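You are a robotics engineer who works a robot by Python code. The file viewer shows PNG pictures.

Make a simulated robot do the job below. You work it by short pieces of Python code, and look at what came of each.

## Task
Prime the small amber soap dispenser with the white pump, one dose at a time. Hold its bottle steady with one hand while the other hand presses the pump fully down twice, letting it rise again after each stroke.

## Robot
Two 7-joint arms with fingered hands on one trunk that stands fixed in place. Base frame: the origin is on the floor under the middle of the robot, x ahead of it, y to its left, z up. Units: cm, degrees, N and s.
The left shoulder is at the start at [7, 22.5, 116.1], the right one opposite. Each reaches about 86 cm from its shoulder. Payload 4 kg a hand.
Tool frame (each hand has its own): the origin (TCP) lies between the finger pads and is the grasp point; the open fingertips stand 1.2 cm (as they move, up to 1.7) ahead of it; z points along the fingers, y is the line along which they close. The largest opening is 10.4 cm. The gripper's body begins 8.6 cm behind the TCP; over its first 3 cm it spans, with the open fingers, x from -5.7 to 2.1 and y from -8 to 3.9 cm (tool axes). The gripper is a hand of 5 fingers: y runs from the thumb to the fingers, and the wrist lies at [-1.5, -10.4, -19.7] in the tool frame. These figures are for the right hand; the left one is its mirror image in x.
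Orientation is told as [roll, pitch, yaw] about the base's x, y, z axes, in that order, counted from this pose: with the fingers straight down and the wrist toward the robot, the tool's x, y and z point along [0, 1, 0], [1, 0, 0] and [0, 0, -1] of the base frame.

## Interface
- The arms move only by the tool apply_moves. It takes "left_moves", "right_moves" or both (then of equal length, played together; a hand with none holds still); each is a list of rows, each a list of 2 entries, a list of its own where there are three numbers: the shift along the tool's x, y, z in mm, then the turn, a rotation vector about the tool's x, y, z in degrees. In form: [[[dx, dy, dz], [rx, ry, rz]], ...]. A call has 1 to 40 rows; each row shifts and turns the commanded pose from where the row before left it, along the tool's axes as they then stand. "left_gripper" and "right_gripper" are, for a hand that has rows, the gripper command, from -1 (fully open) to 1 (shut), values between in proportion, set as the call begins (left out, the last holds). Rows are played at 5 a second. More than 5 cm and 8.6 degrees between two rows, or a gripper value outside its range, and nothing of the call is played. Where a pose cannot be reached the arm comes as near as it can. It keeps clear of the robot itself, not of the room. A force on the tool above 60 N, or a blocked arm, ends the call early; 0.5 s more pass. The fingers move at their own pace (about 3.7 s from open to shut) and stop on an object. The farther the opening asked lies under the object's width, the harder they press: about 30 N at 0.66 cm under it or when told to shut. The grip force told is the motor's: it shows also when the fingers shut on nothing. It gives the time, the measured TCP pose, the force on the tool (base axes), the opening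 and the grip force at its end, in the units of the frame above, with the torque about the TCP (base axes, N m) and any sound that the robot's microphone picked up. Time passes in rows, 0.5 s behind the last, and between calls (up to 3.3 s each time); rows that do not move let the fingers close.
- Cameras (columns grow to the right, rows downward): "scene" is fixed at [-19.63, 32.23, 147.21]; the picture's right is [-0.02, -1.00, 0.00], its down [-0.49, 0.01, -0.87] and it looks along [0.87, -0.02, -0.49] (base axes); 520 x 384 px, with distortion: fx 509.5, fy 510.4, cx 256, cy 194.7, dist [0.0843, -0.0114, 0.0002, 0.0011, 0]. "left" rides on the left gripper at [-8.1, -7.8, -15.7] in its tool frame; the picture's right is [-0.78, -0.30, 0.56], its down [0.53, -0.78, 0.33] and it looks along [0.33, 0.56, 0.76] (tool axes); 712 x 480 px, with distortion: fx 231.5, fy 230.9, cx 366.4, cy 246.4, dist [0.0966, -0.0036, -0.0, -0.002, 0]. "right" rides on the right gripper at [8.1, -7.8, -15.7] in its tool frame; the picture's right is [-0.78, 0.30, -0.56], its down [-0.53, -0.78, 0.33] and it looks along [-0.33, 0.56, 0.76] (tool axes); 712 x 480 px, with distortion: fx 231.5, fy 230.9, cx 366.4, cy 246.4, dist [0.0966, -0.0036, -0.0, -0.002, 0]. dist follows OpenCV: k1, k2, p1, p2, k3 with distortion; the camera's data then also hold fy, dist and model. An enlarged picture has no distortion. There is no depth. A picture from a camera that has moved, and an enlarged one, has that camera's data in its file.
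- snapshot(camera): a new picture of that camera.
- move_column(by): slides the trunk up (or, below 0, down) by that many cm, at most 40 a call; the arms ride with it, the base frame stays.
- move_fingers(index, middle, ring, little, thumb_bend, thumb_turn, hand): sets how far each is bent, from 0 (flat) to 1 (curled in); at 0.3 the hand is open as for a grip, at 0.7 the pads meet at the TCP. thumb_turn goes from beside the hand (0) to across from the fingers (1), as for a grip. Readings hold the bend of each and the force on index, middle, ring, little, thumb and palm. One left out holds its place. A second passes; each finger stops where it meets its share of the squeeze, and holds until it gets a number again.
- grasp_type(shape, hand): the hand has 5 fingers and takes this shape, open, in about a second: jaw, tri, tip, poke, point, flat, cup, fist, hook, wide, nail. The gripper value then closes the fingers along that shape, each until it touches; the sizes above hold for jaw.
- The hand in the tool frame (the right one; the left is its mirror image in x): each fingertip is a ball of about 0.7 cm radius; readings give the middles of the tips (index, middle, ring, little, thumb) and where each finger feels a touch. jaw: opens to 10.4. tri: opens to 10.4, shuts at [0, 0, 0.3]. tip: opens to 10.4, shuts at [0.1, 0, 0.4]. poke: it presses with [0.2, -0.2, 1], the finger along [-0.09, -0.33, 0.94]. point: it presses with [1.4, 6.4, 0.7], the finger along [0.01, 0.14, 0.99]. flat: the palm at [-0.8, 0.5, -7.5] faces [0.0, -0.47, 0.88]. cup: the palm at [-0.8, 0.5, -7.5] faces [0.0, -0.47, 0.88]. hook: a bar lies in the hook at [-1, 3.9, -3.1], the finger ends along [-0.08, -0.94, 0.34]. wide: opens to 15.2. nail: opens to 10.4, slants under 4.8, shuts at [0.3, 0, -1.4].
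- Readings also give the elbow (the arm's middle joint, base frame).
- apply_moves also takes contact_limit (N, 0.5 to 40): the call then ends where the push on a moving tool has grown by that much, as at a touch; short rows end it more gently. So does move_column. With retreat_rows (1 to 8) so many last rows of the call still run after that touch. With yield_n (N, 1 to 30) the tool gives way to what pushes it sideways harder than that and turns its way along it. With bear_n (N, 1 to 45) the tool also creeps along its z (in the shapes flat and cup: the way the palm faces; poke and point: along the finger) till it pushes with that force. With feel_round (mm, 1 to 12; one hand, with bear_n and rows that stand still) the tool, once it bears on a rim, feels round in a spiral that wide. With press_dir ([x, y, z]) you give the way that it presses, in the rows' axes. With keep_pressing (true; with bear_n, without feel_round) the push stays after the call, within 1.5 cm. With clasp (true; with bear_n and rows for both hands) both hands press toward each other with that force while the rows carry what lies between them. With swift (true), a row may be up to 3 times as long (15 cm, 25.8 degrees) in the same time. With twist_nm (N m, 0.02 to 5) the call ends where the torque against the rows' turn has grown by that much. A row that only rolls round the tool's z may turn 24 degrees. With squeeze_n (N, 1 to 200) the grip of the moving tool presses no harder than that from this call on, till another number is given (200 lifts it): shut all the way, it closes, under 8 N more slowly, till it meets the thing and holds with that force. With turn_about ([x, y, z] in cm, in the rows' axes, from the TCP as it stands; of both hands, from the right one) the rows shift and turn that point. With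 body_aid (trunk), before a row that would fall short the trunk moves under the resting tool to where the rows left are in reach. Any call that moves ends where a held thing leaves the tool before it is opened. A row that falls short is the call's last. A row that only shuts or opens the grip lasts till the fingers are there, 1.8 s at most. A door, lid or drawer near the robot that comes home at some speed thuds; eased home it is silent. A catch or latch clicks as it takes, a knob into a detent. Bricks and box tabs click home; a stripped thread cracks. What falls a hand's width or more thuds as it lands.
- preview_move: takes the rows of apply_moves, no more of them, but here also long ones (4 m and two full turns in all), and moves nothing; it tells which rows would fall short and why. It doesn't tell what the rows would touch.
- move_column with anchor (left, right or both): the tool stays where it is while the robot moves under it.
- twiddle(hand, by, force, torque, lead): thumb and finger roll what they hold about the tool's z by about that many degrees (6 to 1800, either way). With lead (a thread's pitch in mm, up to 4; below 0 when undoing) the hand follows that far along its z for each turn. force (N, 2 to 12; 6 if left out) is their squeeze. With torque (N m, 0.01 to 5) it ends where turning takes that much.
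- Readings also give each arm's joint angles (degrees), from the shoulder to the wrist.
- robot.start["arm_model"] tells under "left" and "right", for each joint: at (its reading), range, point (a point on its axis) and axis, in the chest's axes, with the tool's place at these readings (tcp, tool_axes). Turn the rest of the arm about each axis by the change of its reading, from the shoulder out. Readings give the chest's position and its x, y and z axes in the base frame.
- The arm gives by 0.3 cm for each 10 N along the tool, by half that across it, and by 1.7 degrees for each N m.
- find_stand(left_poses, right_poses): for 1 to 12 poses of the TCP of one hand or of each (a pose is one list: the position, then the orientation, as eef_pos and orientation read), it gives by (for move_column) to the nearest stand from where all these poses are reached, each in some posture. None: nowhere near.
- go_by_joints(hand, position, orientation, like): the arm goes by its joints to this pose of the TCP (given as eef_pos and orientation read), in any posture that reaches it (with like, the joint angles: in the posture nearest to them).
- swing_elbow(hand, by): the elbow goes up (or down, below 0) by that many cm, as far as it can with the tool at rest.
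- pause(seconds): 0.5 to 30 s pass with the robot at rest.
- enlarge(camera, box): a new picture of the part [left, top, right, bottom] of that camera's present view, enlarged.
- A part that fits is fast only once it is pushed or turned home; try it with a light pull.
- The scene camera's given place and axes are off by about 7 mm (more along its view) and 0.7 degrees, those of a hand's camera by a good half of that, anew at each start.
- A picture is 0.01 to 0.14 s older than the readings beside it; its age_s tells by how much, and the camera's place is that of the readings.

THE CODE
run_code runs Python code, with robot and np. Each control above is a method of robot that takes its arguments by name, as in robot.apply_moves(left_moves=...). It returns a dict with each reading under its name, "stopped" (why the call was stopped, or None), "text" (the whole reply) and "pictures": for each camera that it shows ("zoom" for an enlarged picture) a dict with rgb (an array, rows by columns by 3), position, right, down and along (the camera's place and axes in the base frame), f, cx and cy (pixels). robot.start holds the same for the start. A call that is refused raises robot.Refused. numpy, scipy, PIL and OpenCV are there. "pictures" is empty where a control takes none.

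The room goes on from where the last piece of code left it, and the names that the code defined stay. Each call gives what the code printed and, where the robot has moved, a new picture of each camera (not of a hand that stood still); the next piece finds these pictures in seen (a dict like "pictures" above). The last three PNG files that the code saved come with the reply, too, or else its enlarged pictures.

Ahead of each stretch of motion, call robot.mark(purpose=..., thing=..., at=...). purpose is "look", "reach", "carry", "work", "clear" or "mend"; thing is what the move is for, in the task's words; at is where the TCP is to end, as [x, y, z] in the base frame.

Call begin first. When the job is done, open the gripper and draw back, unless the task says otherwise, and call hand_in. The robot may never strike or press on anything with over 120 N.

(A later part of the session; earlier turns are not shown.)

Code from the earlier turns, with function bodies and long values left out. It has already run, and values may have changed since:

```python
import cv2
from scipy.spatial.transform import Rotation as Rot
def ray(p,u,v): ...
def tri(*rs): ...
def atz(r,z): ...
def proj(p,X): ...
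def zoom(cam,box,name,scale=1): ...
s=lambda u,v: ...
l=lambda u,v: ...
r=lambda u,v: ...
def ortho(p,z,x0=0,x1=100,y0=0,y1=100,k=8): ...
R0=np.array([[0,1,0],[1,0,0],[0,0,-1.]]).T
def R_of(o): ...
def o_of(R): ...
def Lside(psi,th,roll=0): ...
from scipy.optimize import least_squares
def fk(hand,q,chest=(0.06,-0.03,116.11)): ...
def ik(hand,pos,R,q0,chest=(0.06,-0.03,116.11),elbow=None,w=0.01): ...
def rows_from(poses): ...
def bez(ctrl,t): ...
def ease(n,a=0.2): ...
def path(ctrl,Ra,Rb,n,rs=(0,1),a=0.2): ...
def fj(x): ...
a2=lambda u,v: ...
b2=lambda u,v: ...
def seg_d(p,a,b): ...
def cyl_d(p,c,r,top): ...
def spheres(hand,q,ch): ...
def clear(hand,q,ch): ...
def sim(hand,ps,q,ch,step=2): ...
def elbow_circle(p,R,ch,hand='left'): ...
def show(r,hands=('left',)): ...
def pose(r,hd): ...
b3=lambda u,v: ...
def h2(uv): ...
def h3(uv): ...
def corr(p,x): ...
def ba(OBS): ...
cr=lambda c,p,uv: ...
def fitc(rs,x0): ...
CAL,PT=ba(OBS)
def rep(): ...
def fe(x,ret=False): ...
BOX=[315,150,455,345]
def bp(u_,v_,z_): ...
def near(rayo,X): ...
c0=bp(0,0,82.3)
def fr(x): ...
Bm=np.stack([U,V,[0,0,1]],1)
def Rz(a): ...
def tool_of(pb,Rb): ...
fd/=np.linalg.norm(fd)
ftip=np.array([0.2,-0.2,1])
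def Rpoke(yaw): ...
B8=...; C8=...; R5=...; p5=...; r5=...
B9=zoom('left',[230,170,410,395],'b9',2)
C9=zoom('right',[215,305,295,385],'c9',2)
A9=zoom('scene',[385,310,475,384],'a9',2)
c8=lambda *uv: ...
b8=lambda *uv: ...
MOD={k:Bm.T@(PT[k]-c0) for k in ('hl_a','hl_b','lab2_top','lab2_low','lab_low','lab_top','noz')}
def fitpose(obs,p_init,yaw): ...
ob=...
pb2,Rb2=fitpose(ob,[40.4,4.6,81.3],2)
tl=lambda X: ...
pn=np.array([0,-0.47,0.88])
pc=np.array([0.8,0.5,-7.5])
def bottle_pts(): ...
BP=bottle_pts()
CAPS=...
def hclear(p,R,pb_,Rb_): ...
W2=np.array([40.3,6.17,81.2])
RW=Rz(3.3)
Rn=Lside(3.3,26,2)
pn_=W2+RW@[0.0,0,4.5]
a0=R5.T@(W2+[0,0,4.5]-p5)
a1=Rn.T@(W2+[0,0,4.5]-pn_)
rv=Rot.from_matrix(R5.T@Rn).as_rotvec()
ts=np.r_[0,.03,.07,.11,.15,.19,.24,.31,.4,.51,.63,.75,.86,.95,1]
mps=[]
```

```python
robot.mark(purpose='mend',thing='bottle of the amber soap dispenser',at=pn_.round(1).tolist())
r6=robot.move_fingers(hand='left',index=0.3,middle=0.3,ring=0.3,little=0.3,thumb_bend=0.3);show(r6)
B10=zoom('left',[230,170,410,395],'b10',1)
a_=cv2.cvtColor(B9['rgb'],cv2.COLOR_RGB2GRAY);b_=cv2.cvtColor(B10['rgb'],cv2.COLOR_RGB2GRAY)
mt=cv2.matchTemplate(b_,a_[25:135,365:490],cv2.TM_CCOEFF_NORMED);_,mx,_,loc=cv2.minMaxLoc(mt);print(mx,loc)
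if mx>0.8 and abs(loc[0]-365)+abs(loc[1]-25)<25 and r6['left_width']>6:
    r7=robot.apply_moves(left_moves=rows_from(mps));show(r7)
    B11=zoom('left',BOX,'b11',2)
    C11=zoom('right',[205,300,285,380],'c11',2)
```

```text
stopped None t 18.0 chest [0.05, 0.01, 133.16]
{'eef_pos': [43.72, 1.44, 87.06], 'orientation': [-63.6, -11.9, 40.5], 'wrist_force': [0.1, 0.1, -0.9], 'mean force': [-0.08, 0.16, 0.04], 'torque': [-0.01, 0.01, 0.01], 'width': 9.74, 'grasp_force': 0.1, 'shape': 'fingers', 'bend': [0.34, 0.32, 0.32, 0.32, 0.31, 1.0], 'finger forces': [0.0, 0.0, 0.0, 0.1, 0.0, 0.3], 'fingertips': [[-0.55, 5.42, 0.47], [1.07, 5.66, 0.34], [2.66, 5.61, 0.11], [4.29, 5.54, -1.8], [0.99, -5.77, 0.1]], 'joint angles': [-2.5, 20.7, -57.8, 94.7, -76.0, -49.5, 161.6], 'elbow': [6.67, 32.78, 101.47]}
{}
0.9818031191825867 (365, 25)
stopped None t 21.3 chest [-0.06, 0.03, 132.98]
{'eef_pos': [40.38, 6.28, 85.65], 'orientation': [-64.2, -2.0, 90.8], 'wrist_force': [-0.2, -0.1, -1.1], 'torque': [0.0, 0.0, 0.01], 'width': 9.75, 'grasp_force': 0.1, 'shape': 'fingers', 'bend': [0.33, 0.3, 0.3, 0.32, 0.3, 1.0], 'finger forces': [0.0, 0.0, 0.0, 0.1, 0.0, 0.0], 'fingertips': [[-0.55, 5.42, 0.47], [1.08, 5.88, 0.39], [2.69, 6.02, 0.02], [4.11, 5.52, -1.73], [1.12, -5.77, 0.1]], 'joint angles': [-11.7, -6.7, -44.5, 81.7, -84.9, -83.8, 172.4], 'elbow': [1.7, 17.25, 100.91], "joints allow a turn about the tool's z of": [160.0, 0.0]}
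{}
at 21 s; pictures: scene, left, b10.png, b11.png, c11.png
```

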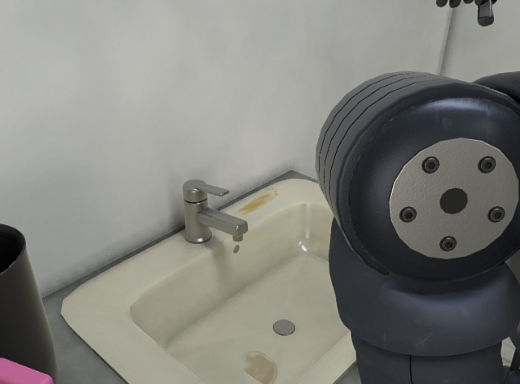

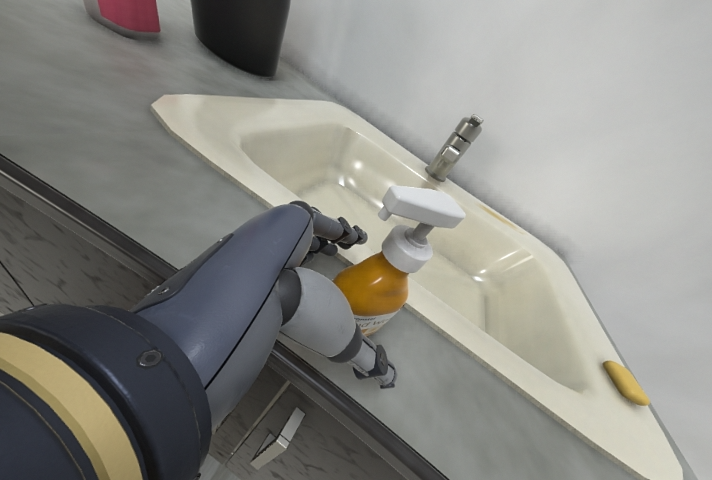

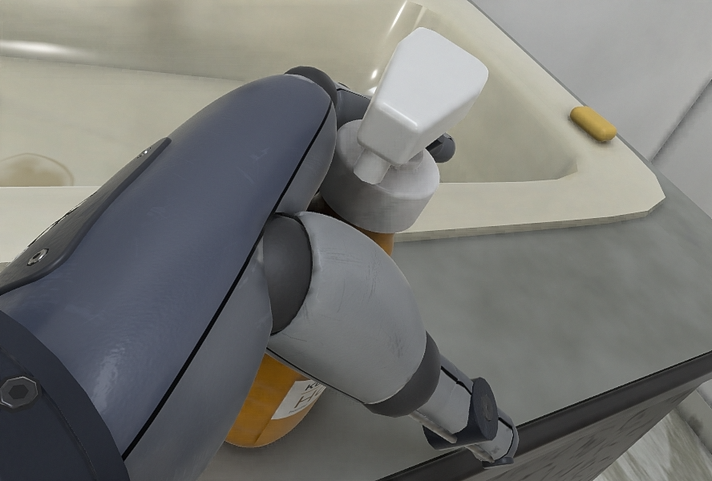

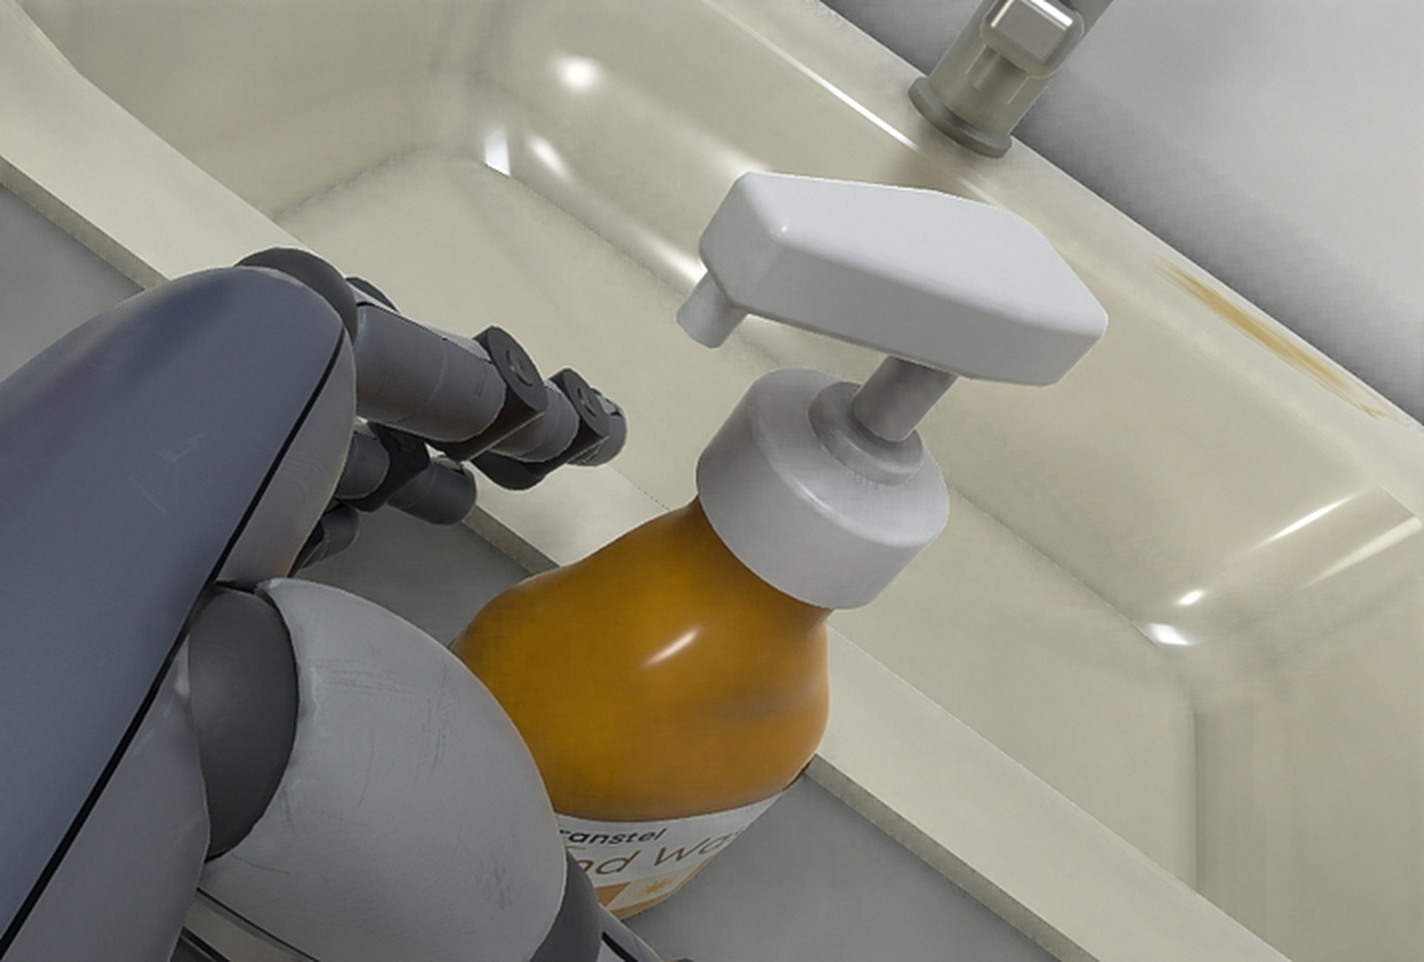

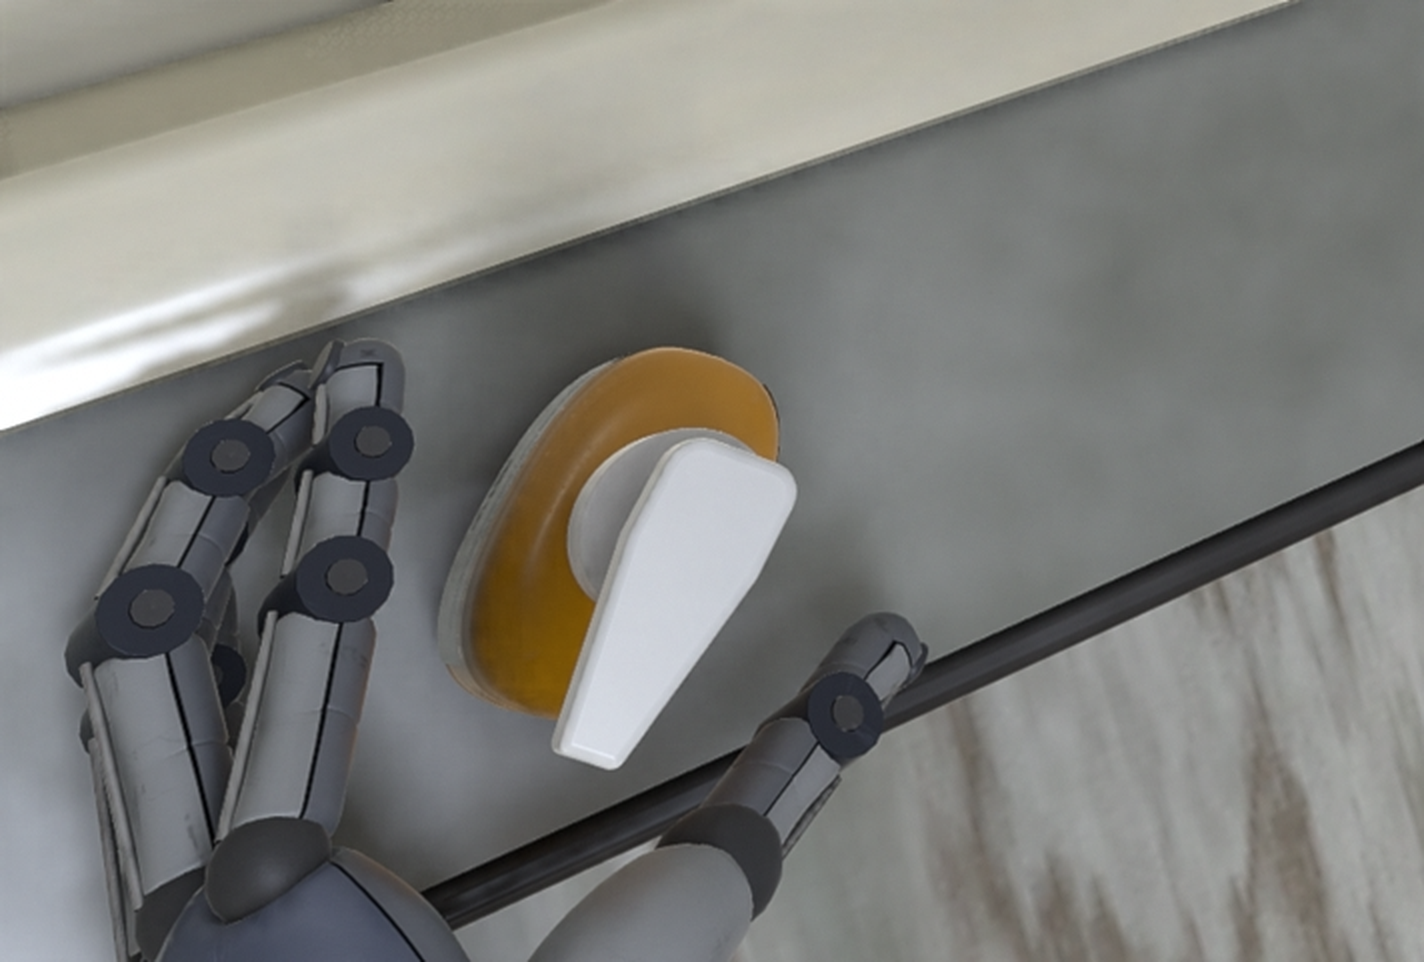

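```python
ob=[(k,cr('left',B11,h2(v)),1) for k,v in dict(hl_a=(752,180),hl_b=(780,230),noz=(700,332)).items()]
ob+=[((1.11,-.65,13.44),cr('left',B11,h2((1105,318))),.7),((.91,-.81,12.43),cr('left',B11,h2((1048,385))),.7),((2.5,-1.55,4.59),cr('left',B11,h2((812,752))),1)]
ob+=[('hl_a',cr('right',C11,h2((568,746))),.5),('hl_b',cr('right',C11,h2((614,760))),.5),((1.15,.85,13.5),cr('right',C11,h2((698,443))),.4),((1.15,-.85,13.5),cr('right',C11,h2((792,480))),.4)]
pb3,Rb3=fitpose(ob,[40.4,6,81.3],2)
p7,R7=pose(r7,'left');print('in tool',R7.T@(pb3+Rb3[:,2]*4.4-p7))
rs=[cr('left',B11,h2(u_)) for u_ in [(697,480),(708,520),(745,568),(795,598),(840,609),(872,602)]]
r_=least_squares(lambda x:[np.linalg.norm((o+d*(x[2]-o[2])/d[2])[:2]-x[:2])-1.56 for o,d in rs]+[0.3*(x[2]-90.1)],[40.3,6.1,90.1]);print(r_.x.round(2),r_.fun.round(2))
```

```text
base [40.53  6.1  81.49] rpy [-0.1 -0.6  3.7] [0.11 0.02 0.11 0.07 0.08 0.02 0.15 0.18 0.18 0.21]
in tool [-0.25922065 -0.16861181 -0.01855836]
[40.66  6.29 90.11] [-0.01  0.    0.02 -0.02 -0.01  0.02  0.  ]
at 21 s; pictures: none, as the robot has not moved
```

```python
Z=[[0,0,0],[0,0,0]]
robot.mark(purpose='mend',thing='bottle of the amber soap dispenser',at=p7.round(1).tolist())
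r8=robot.apply_moves(left_moves=[Z]*6,left_gripper=1,squeeze_n=12);show(r8)
B12=zoom('left',BOX,'b12',2)
C12=zoom('right',[205,300,285,380],'c12',2)
```

```text
stopped None t 25.0 chest [-0.01, 0.06, 132.98]
{'eef_pos': [40.41, 6.3, 85.66], 'orientation': [-64.2, -2.0, 90.8], 'wrist_force': [0.4, -0.6, 1.7], 'mean force': [-0.05, -0.09, 0.19], 'torque': [0.02, -0.01, -0.02], 'width': 5.2, 'grasp_force': 12.2, 'shape': 'jaw', 'bend': [0.39, 0.55, 0.49, 0.5, 0.57, 1.0], 'finger forces': [0.0, 7.2, 0.0, 0.0, 7.5, 0.0], 'fingertips': [[-0.5, 4.53, 0.6], [1.08, 2.69, 0.42], [2.71, 3.39, -0.1], [4.25, 3.5, -1.22], [-0.05, -2.29, 0.34]], 'touch': [None, [1.11, 2.16, 0.41], None, None, [-0.04, -1.82, 0.28]], 'joint angles': [-11.7, -6.6, -44.6, 81.8, -84.9, -83.8, 172.4], 'elbow': [1.7, 17.25, 100.91], "joints allow a turn about the tool's z of": [160.0, 0.0]}
{}
at 25 s; pictures: scene, left, b12.png, c12.png
```

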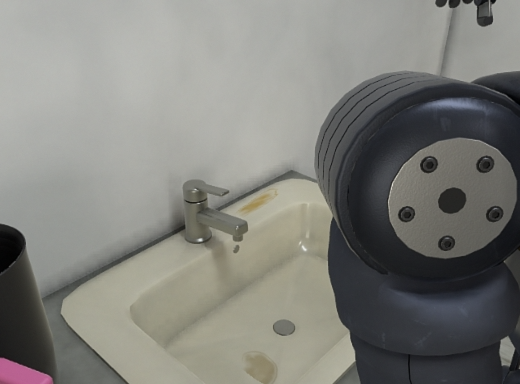

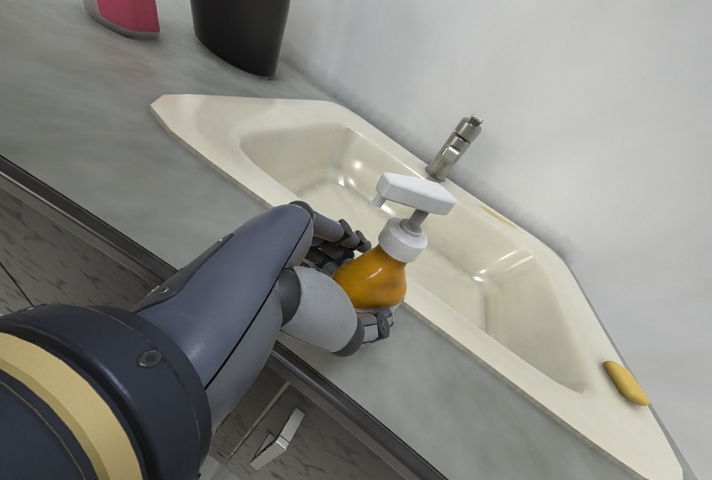

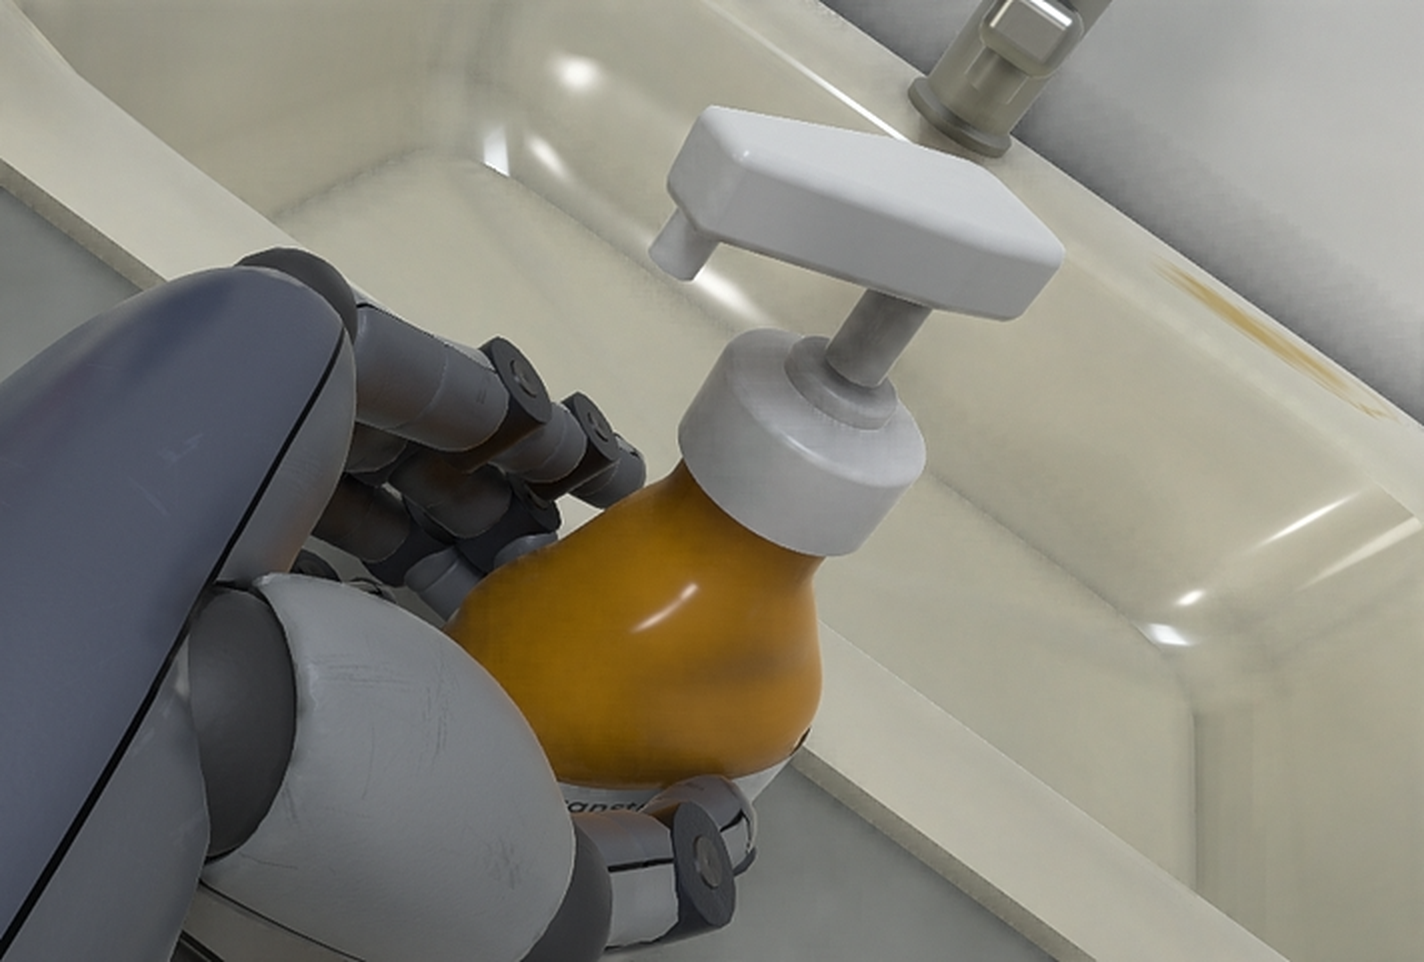

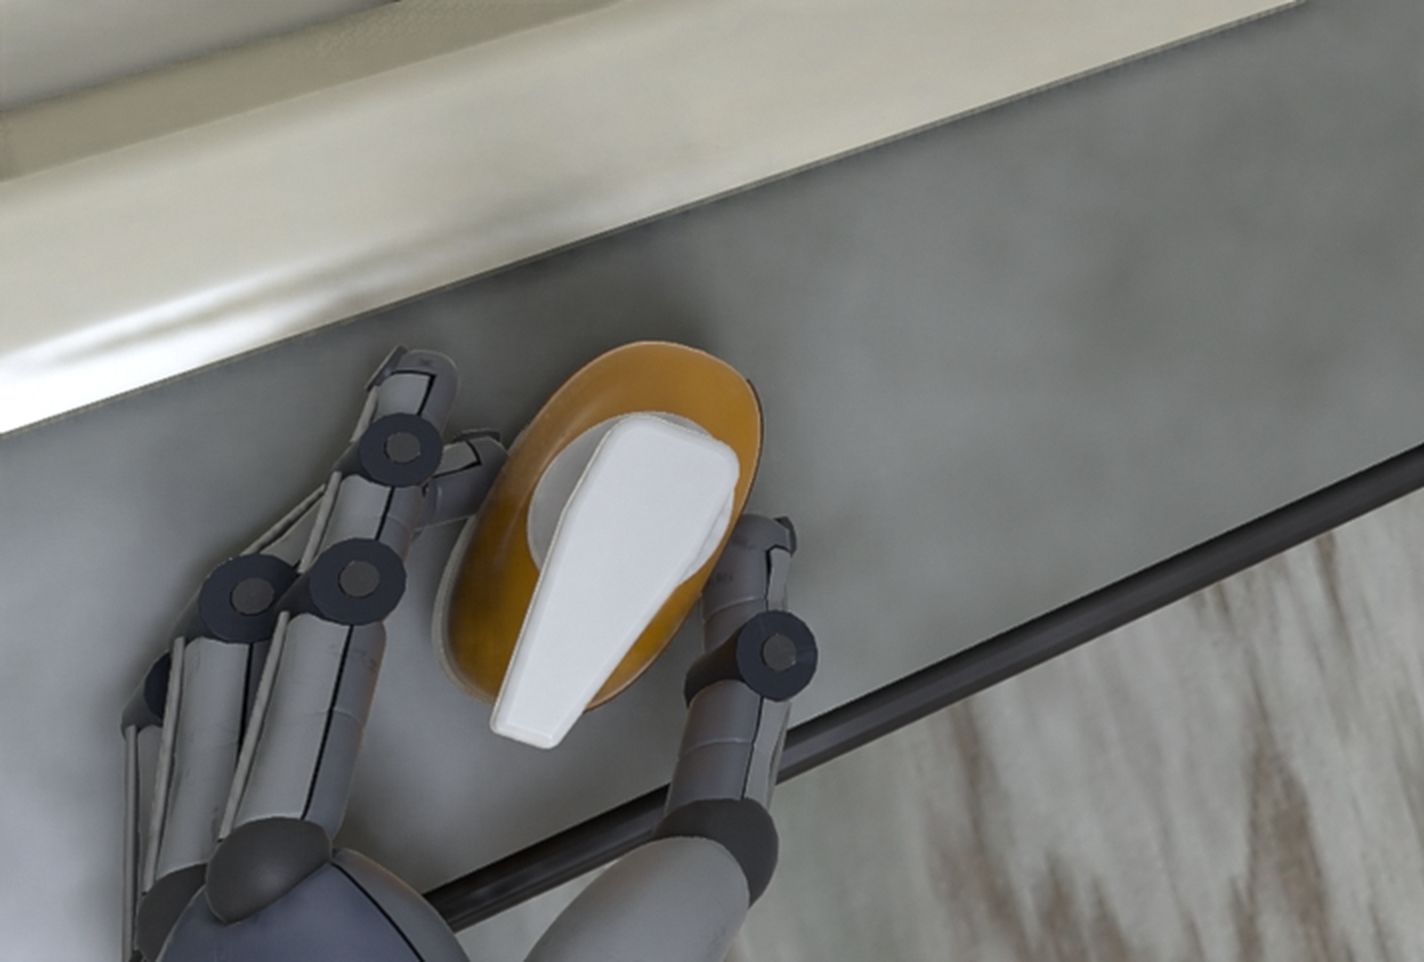

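```python
r9=robot.pause(seconds=0.5);show(r9)
def obL(Bp,d):
    m={'hl_a':'hl_a','hl_b':'hl_b','noz':'noz','bt':(1.11,-.65,13.44),'bb':(.91,-.81,12.43),'lb':(2.5,-1.55,4.59)}
    return [(m[k],cr('left',Bp,h2(v)),1) for k,v in d.items()]
def obR(Cp,d):
    m={'hl_a':'hl_a','hl_b':'hl_b','bl':(1.15,.85,13.5),'br':(1.15,-.85,13.5)}
    return [(m[k],cr('right',Cp,h2(v)),.45) for k,v in d.items()]
_=fitpose(obL(B12,dict(hl_a=(714,113),hl_b=(745,154),noz=(672,265),bt=(1063,248),bb=(1008,320),lb=(807,729)))+obR(C12,dict(hl_a=(502,727),hl_b=(549,739),bl=(637,422),br=(733,458))),[40.4,6,81.3],2)
```

```text
stopped None t 25.5 chest [-0.02, 0.06, 132.98]
{'eef_pos': [40.41, 6.3, 85.66], 'orientation': [-64.2, -2.0, 90.8], 'wrist_force': [-0.5, -0.1, 0.5], 'mean force': [-0.8, -0.51, 0.62], 'torque': [0.01, -0.05, 0.05], 'width': 5.2, 'grasp_force': 12.2, 'shape': 'jaw', 'bend': [0.39, 0.55, 0.49, 0.5, 0.57, 1.0], 'finger forces': [0.0, 7.2, 0.0, 0.0, 7.6, 0.1], 'fingertips': [[-0.5, 4.53, 0.6], [1.08, 2.69, 0.42], [2.71, 3.39, -0.1], [4.25, 3.5, -1.22], [-0.05, -2.29, 0.34]], 'touch': [None, [1.1, 2.19, 0.39], None, None, [-0.08, -1.78, 0.34]], 'joint angles': [-11.7, -6.6, -44.6, 81.8, -84.8, -83.8, 172.4], 'elbow': [1.7, 17.25, 100.91]}
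{}
base [40.5   6.07 81.58] rpy [-4.9  0.1  3.8] [0.08 0.02 0.08 0.09 0.06 0.03 0.13 0.17 0.19 0.22]
at 26 s; pictures: scene
```

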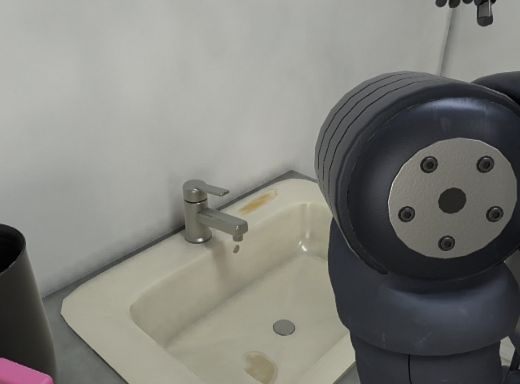

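```python
r10=robot.move_fingers(hand='left',index=0.58);show(r10)
B13=zoom('left',BOX,'b13',2)
C13=zoom('right',[205,300,285,380],'c13',2)
```

```text
stopped None t 26.4 chest [-0.02, 0.06, 132.98]
{'eef_pos': [40.41, 6.29, 85.67], 'orientation': [-64.2, -2.0, 90.8], 'wrist_force': [-1.2, -0.2, -0.2], 'mean force': [-0.17, -0.5, 0.97], 'torque': [-0.01, -0.01, 0.02], 'width': 5.18, 'grasp_force': 7.2, 'shape': 'fingers', 'bend': [0.4, 0.55, 0.5, 0.5, 0.57, 1.0], 'finger forces': [0.0, 7.1, 0.1, 0.0, 7.5, 0.0], 'fingertips': [[-0.74, 4.13, 0.7], [1.08, 2.69, 0.42], [2.7, 3.3, 0.08], [4.31, 3.44, -1.14], [0.04, -2.39, 0.28]], 'touch': [None, [1.14, 2.18, 0.4], None, None, [-0.05, -1.78, 0.27]], 'joint angles': [-11.7, -6.6, -44.6, 81.8, -84.8, -83.8, 172.4], 'elbow': [1.7, 17.25, 100.91]}
{}
at 26 s; pictures: scene, b13.png, c13.png
```

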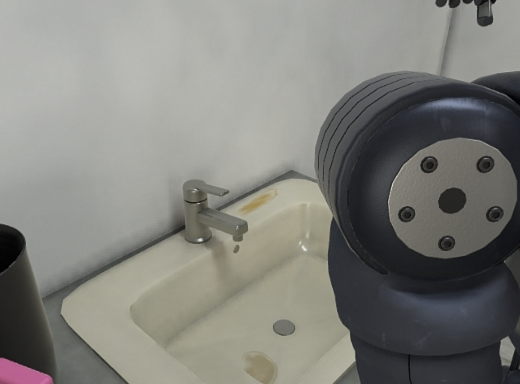

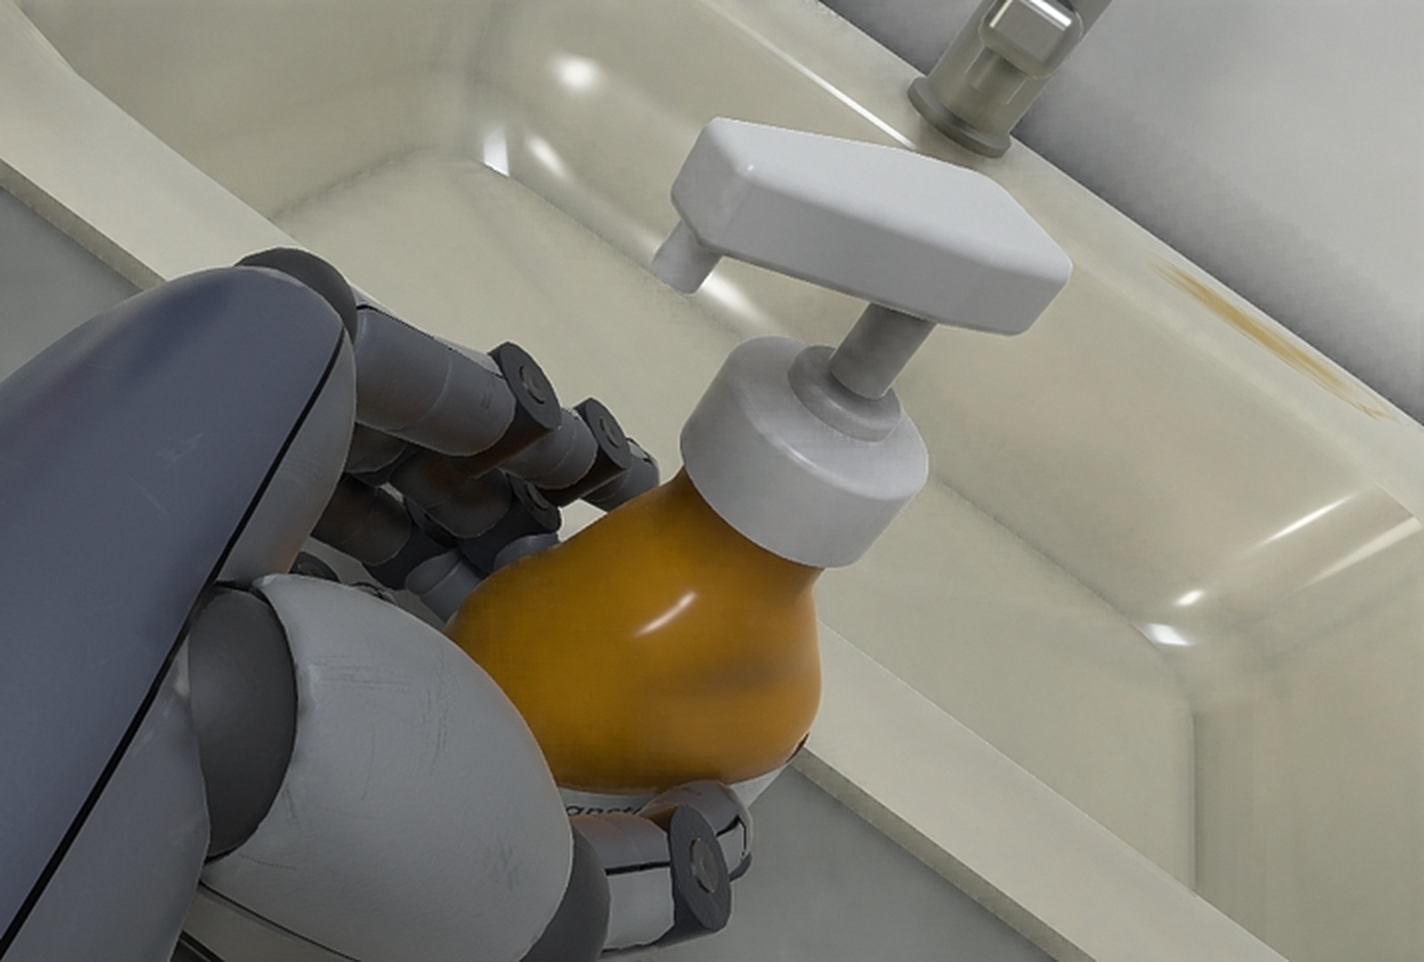

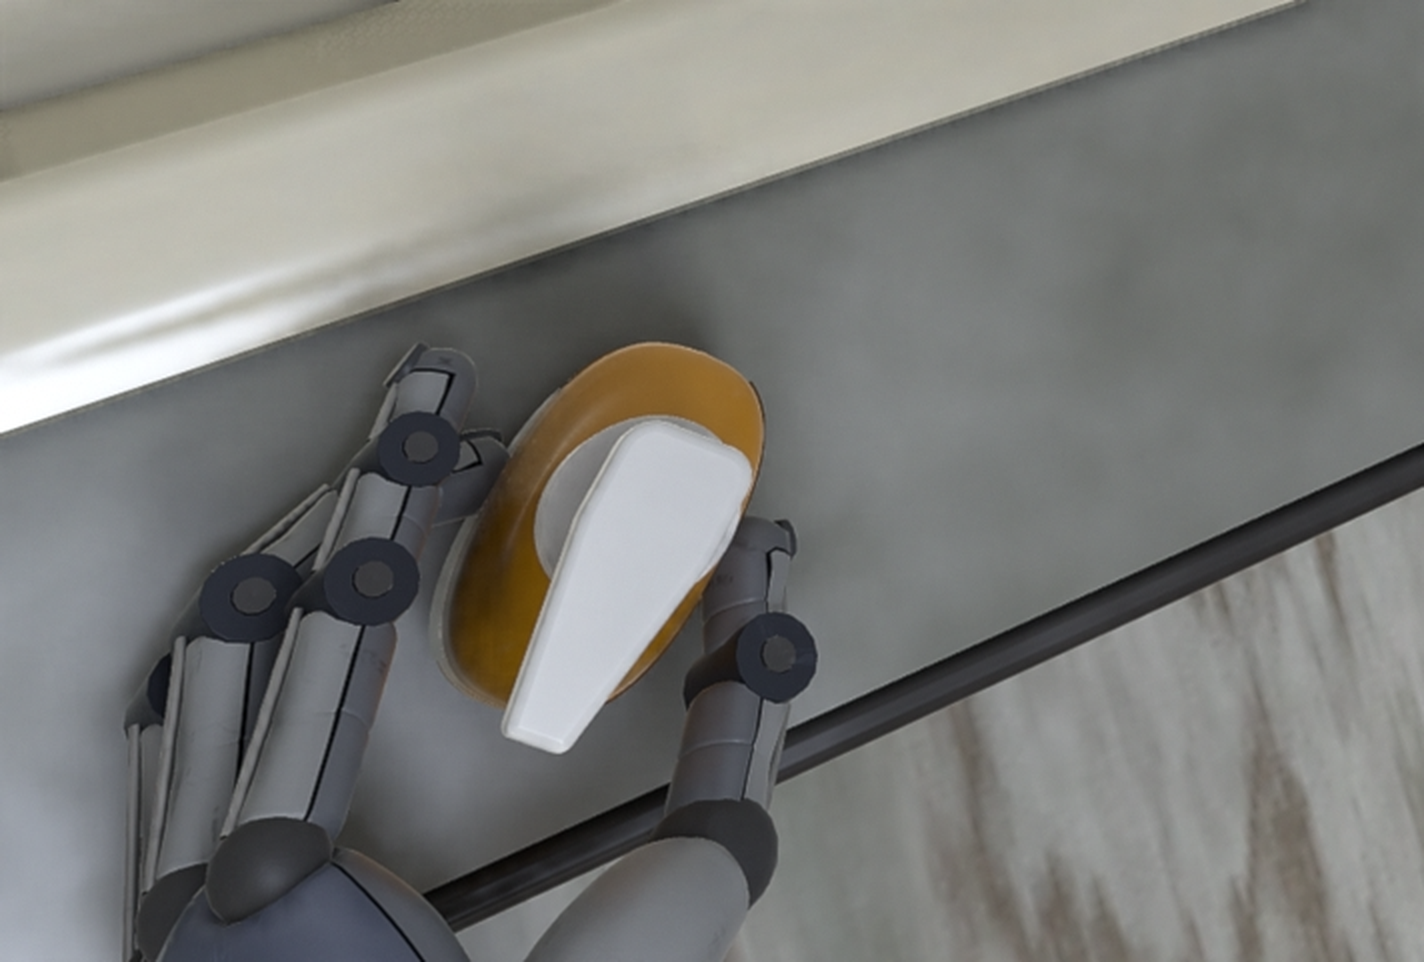

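```python
print(r10['text'][:1500])
F13=zoom('left',[295,200,385,290],'f13',2)
C14=zoom('right',[198,322,243,367],'c14',2)
pr,Rr=pose(r10,'right');ch=np.array(r10['chest position']);ql=r10['left_joint angles']
PUMP=np.array([40.6,6.2,94.75])
def Rpk(yaw,frac=1.0):
    a=R0@fd;ax=np.cross(a,[0,0,-1]);return Rz(yaw)@Rot.from_rotvec(frac*ax/np.linalg.norm(ax)*np.arcsin(np.linalg.norm(ax))).as_matrix()@R0
for frac in (1,.5):
  for yaw in (-15,0,15,70,90,110):
    Rp=Rpk(yaw,frac);pt=PUMP+[0,0,-1.6]-Rp@ftip
    pp_=path([pr,pt+[0,0,5]],Rr,Rp,16)+[(pt,Rp)];q=r10['right_joint angles']
    for p_,R_ in pp_:q,e=ik('right',p_,R_,q,chest=ch)
    d=min(np.linalg.norm(a-b)-ra-rb for a,ra in spheres('left',ql,ch) for b,rb in spheres('right',q,ch)[4:])
    print(frac,yaw,round(d,1),q.round(0),fk('right',q,ch)[2][3].round(0),robot.preview_move(right_moves=rows_from(pp_))['text'].split('\n')[0][:150])
```

```text
time_s: 26.4
left_eef_pos: [40.41, 6.29, 85.67]
left_orientation: [-64.2, -2.0, 90.8]
left_wrist_force: [-1.2, -0.2, -0.2]
left_mean force: [-0.17, -0.5, 0.97]
left_torque: [-0.01, -0.01, 0.02]
left_width: 5.18
left_grasp_force: 7.2
left_shape: fingers
left_bend: [0.4, 0.55, 0.5, 0.5, 0.57, 1.0]
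left_finger forces: [0.0, 7.1, 0.1, 0.0, 7.5, 0.0]
left_fingertips: [[-0.74, 4.13, 0.7], [1.08, 2.69, 0.42], [2.7, 3.3, 0.08], [4.31, 3.44, -1.14], [0.04, -2.39, 0.28]]
left_touch: [-, [1.14, 2.18, 0.4], -, -, [-0.05, -1.78, 0.27]]
left_joint angles: [-11.7, -6.6, -44.6, 81.8, -84.8, -83.8, 172.4]
left_elbow: [1.7, 17.25, 100.91]
right_eef_pos: [43.65, 6.44, 135.39]
right_orientation: [-0.1, -0.1, 0.0]
right_wrist_force: [0.2, -0.1, -0.3]
right_mean force: [0.05, 0.28, -0.11]
right_torque: [0.01, 0.03, 0.0]
right_width: 10.35
right_grasp_force: 0.1
right_shape: jaw
right_bend: [0.3, 0.3, 0.3, 0.3, 0.3, 0.97]
right_finger forces: [0.1, 0.0, 0.1, 0.1, 0.1, 0.1]
right_fingertips: [[0.58, 5.7, 0.32], [-1.12, 5.9, 0.43], [-2.81, 5.87, 0.04], [-4.31, 5.71, -1.97], [-0.02, -5.87, 0.21]]
right_joint angles: [123.6, 9.2, -83.1, 100.7, -92.1, 96.9, -88.9]
right_elbow: [34.06, -26.0, 151.59]
trunk travel left (down, up): [-82.6, 11.4]
chest position: [-0.02, 0.06, 132.98]
chest axes: [[1.0, 0.0, 0.0], [0.0, 1.0, 0.0001], [0.0, -0.0001, 1.0]]
1 -15 2.9 [  84.  -15. -133.  106. -142.  100.  -24.] [ 38. -12. 129.] every row is in reach
1 0 0.6 [  84.   -7. -134.  113. -159.   95.  -34.] [ 39. -17. 128.] every row is in reach
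1 15 -1.2 [  96.  -14. -147.  117. -164.   80.  -24.] [ 39. -13. 135.] every row is in reach
1 70 1.2 [  71.   32. -112.  108. -161.   14. -125.] [ 34. -38. 123.] every row is in reach
1 90 3.6 [  93.   14. -141.   96. -126.  -19. -150.] [ 39. -29. 133.] every row is in reach
1 110 7.6 [  95.    5. -147.   82. -150.  -40. -131.] [ 40. -24. 134.] every row is in reach
0.5 -15 4.3 [  86.  -10. -128.  107. -138.   93.  -32.] [ 39. -15. 129.] every row is in reach
0.5 0 2.6 [  85.   -3. -128.  112. -150.   87.  -43.] [ 40. -19. 129.] every row is in reach
0.5 15 1.4 [  83.    5. -127.  115. -162.   78.  -57.] [ 40. -24. 128.] every row is in reach
0.5 70 2.9 [  77.   26. -115.  108. -145.   23. -134.] [ 36. -35. 125.] every row is in reach
0.5 90 3.9 [  99.    7. -145.   99. -114.  -12. -154.] [ 40. -25. 137.] every row is in reach
0.5 110 6.8 [  99.    2. -147.   88. -155.  -29. -124.] [ 40. -22. 137.] right hand would fall short: row 11, 12, 13, 14, 15, 16 (row 11: joint 7 at its end (1 is at the shoulder); short by 0.5 cm and 2.0 degrees; another p
at 26 s; pictures: scene, f13.png, c14.png
```

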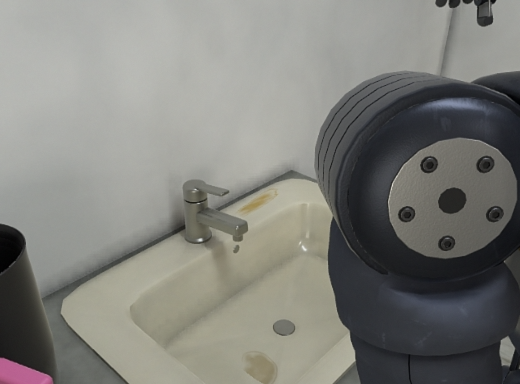

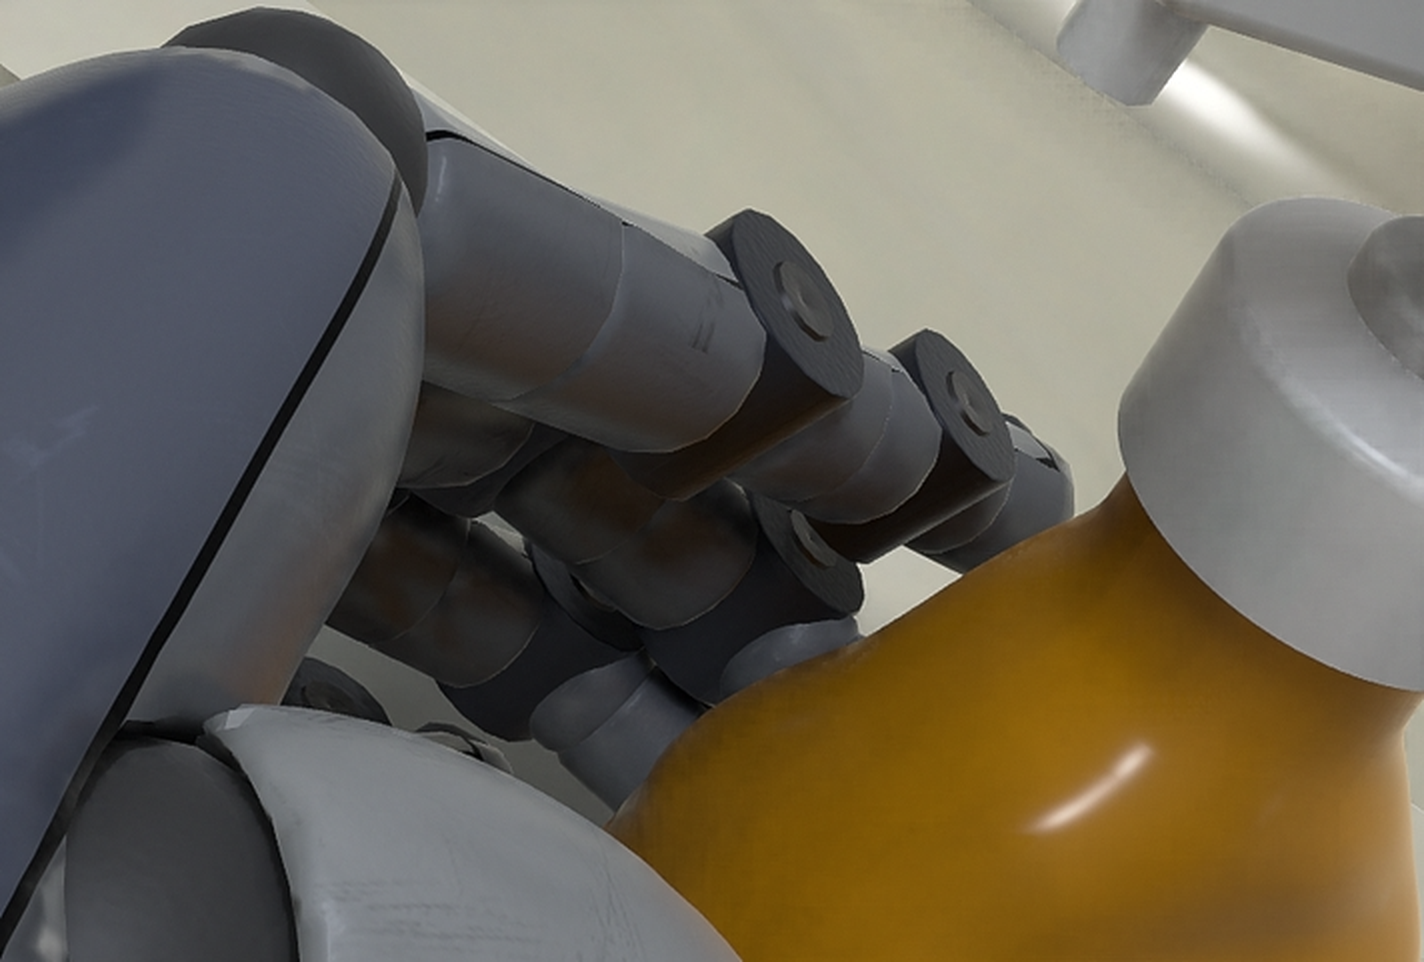

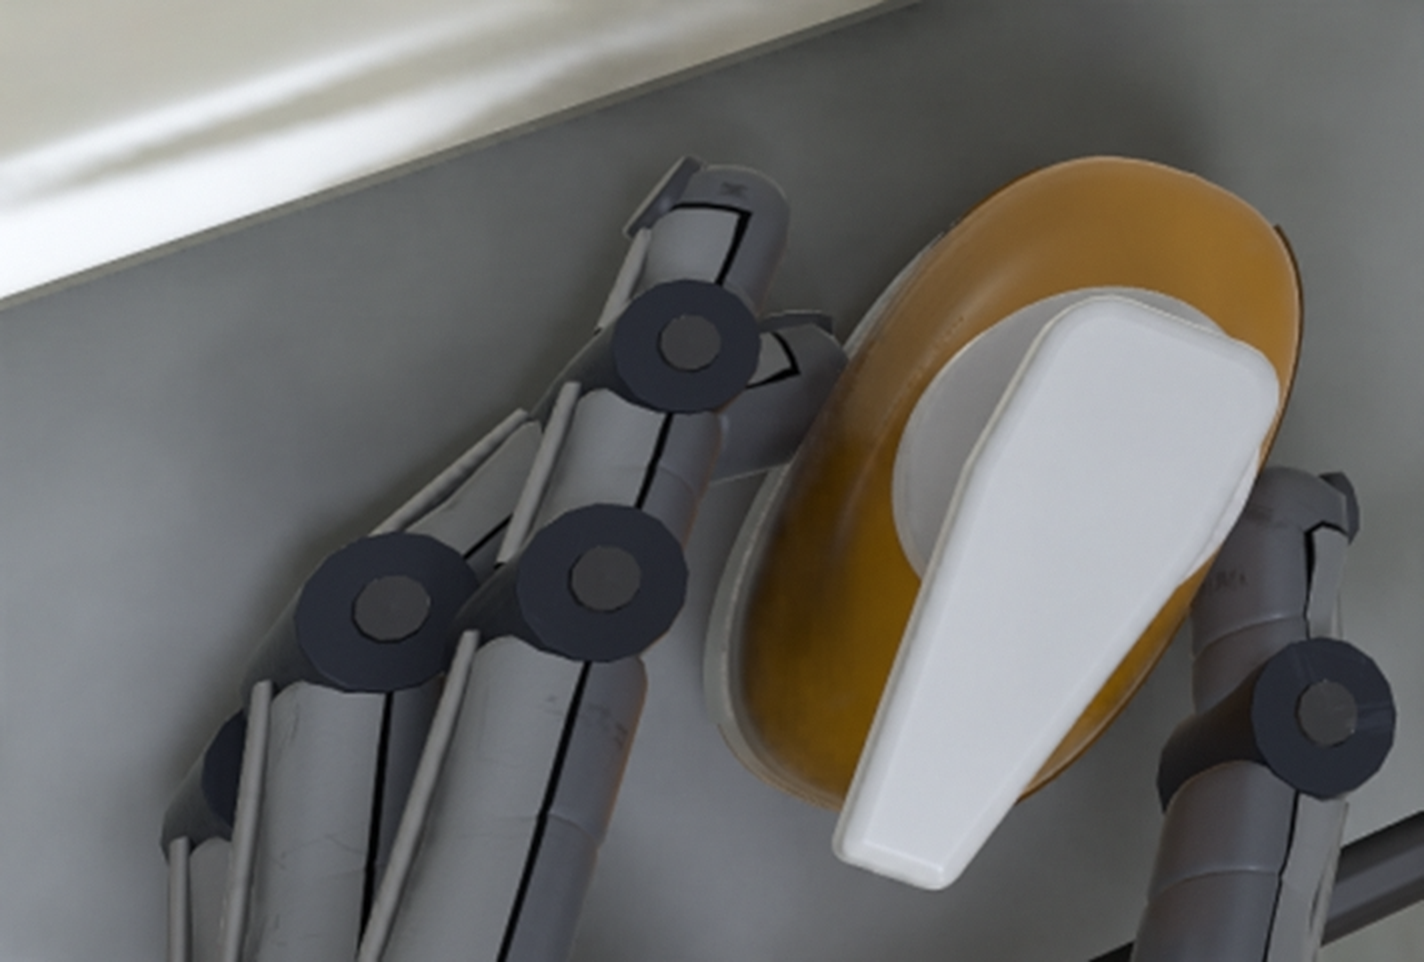

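```python
r11=robot.apply_moves(left_moves=[Z],left_gripper=-0.3);show(r11)
B15=zoom('left',BOX,'b15',2)
C15=zoom('right',[205,300,285,380],'c15',2)
```

```text
stopped None t 28.4 chest [0.04, 0.02, 133.05]
{'eef_pos': [40.43, 6.31, 85.64], 'orientation': [-64.2, -2.0, 90.8], 'wrist_force': [0.0, -0.3, 0.6], 'mean force': [-0.01, -0.15, 0.23], 'torque': [0.01, 0.0, 0.0], 'width': 6.64, 'grasp_force': 0.1, 'shape': 'jaw', 'bend': [0.44, 0.44, 0.44, 0.45, 0.45, 0.99], 'finger forces': [0.1, 0.0, 0.0, 0.0, 0.0, 0.0], 'fingertips': [[-0.61, 4.06, 0.37], [1.1, 4.09, 0.42], [2.67, 4.03, -0.05], [4.3, 4.35, -1.25], [0.05, -4.03, 0.29]], 'joint angles': [-11.7, -6.6, -44.6, 81.8, -84.8, -83.8, 172.4], 'elbow': [1.7, 17.25, 100.91], "joints allow a turn about the tool's z of": [160.0, 0.0]}
{}
at 28 s; pictures: scene, left, b15.png, c15.png
```

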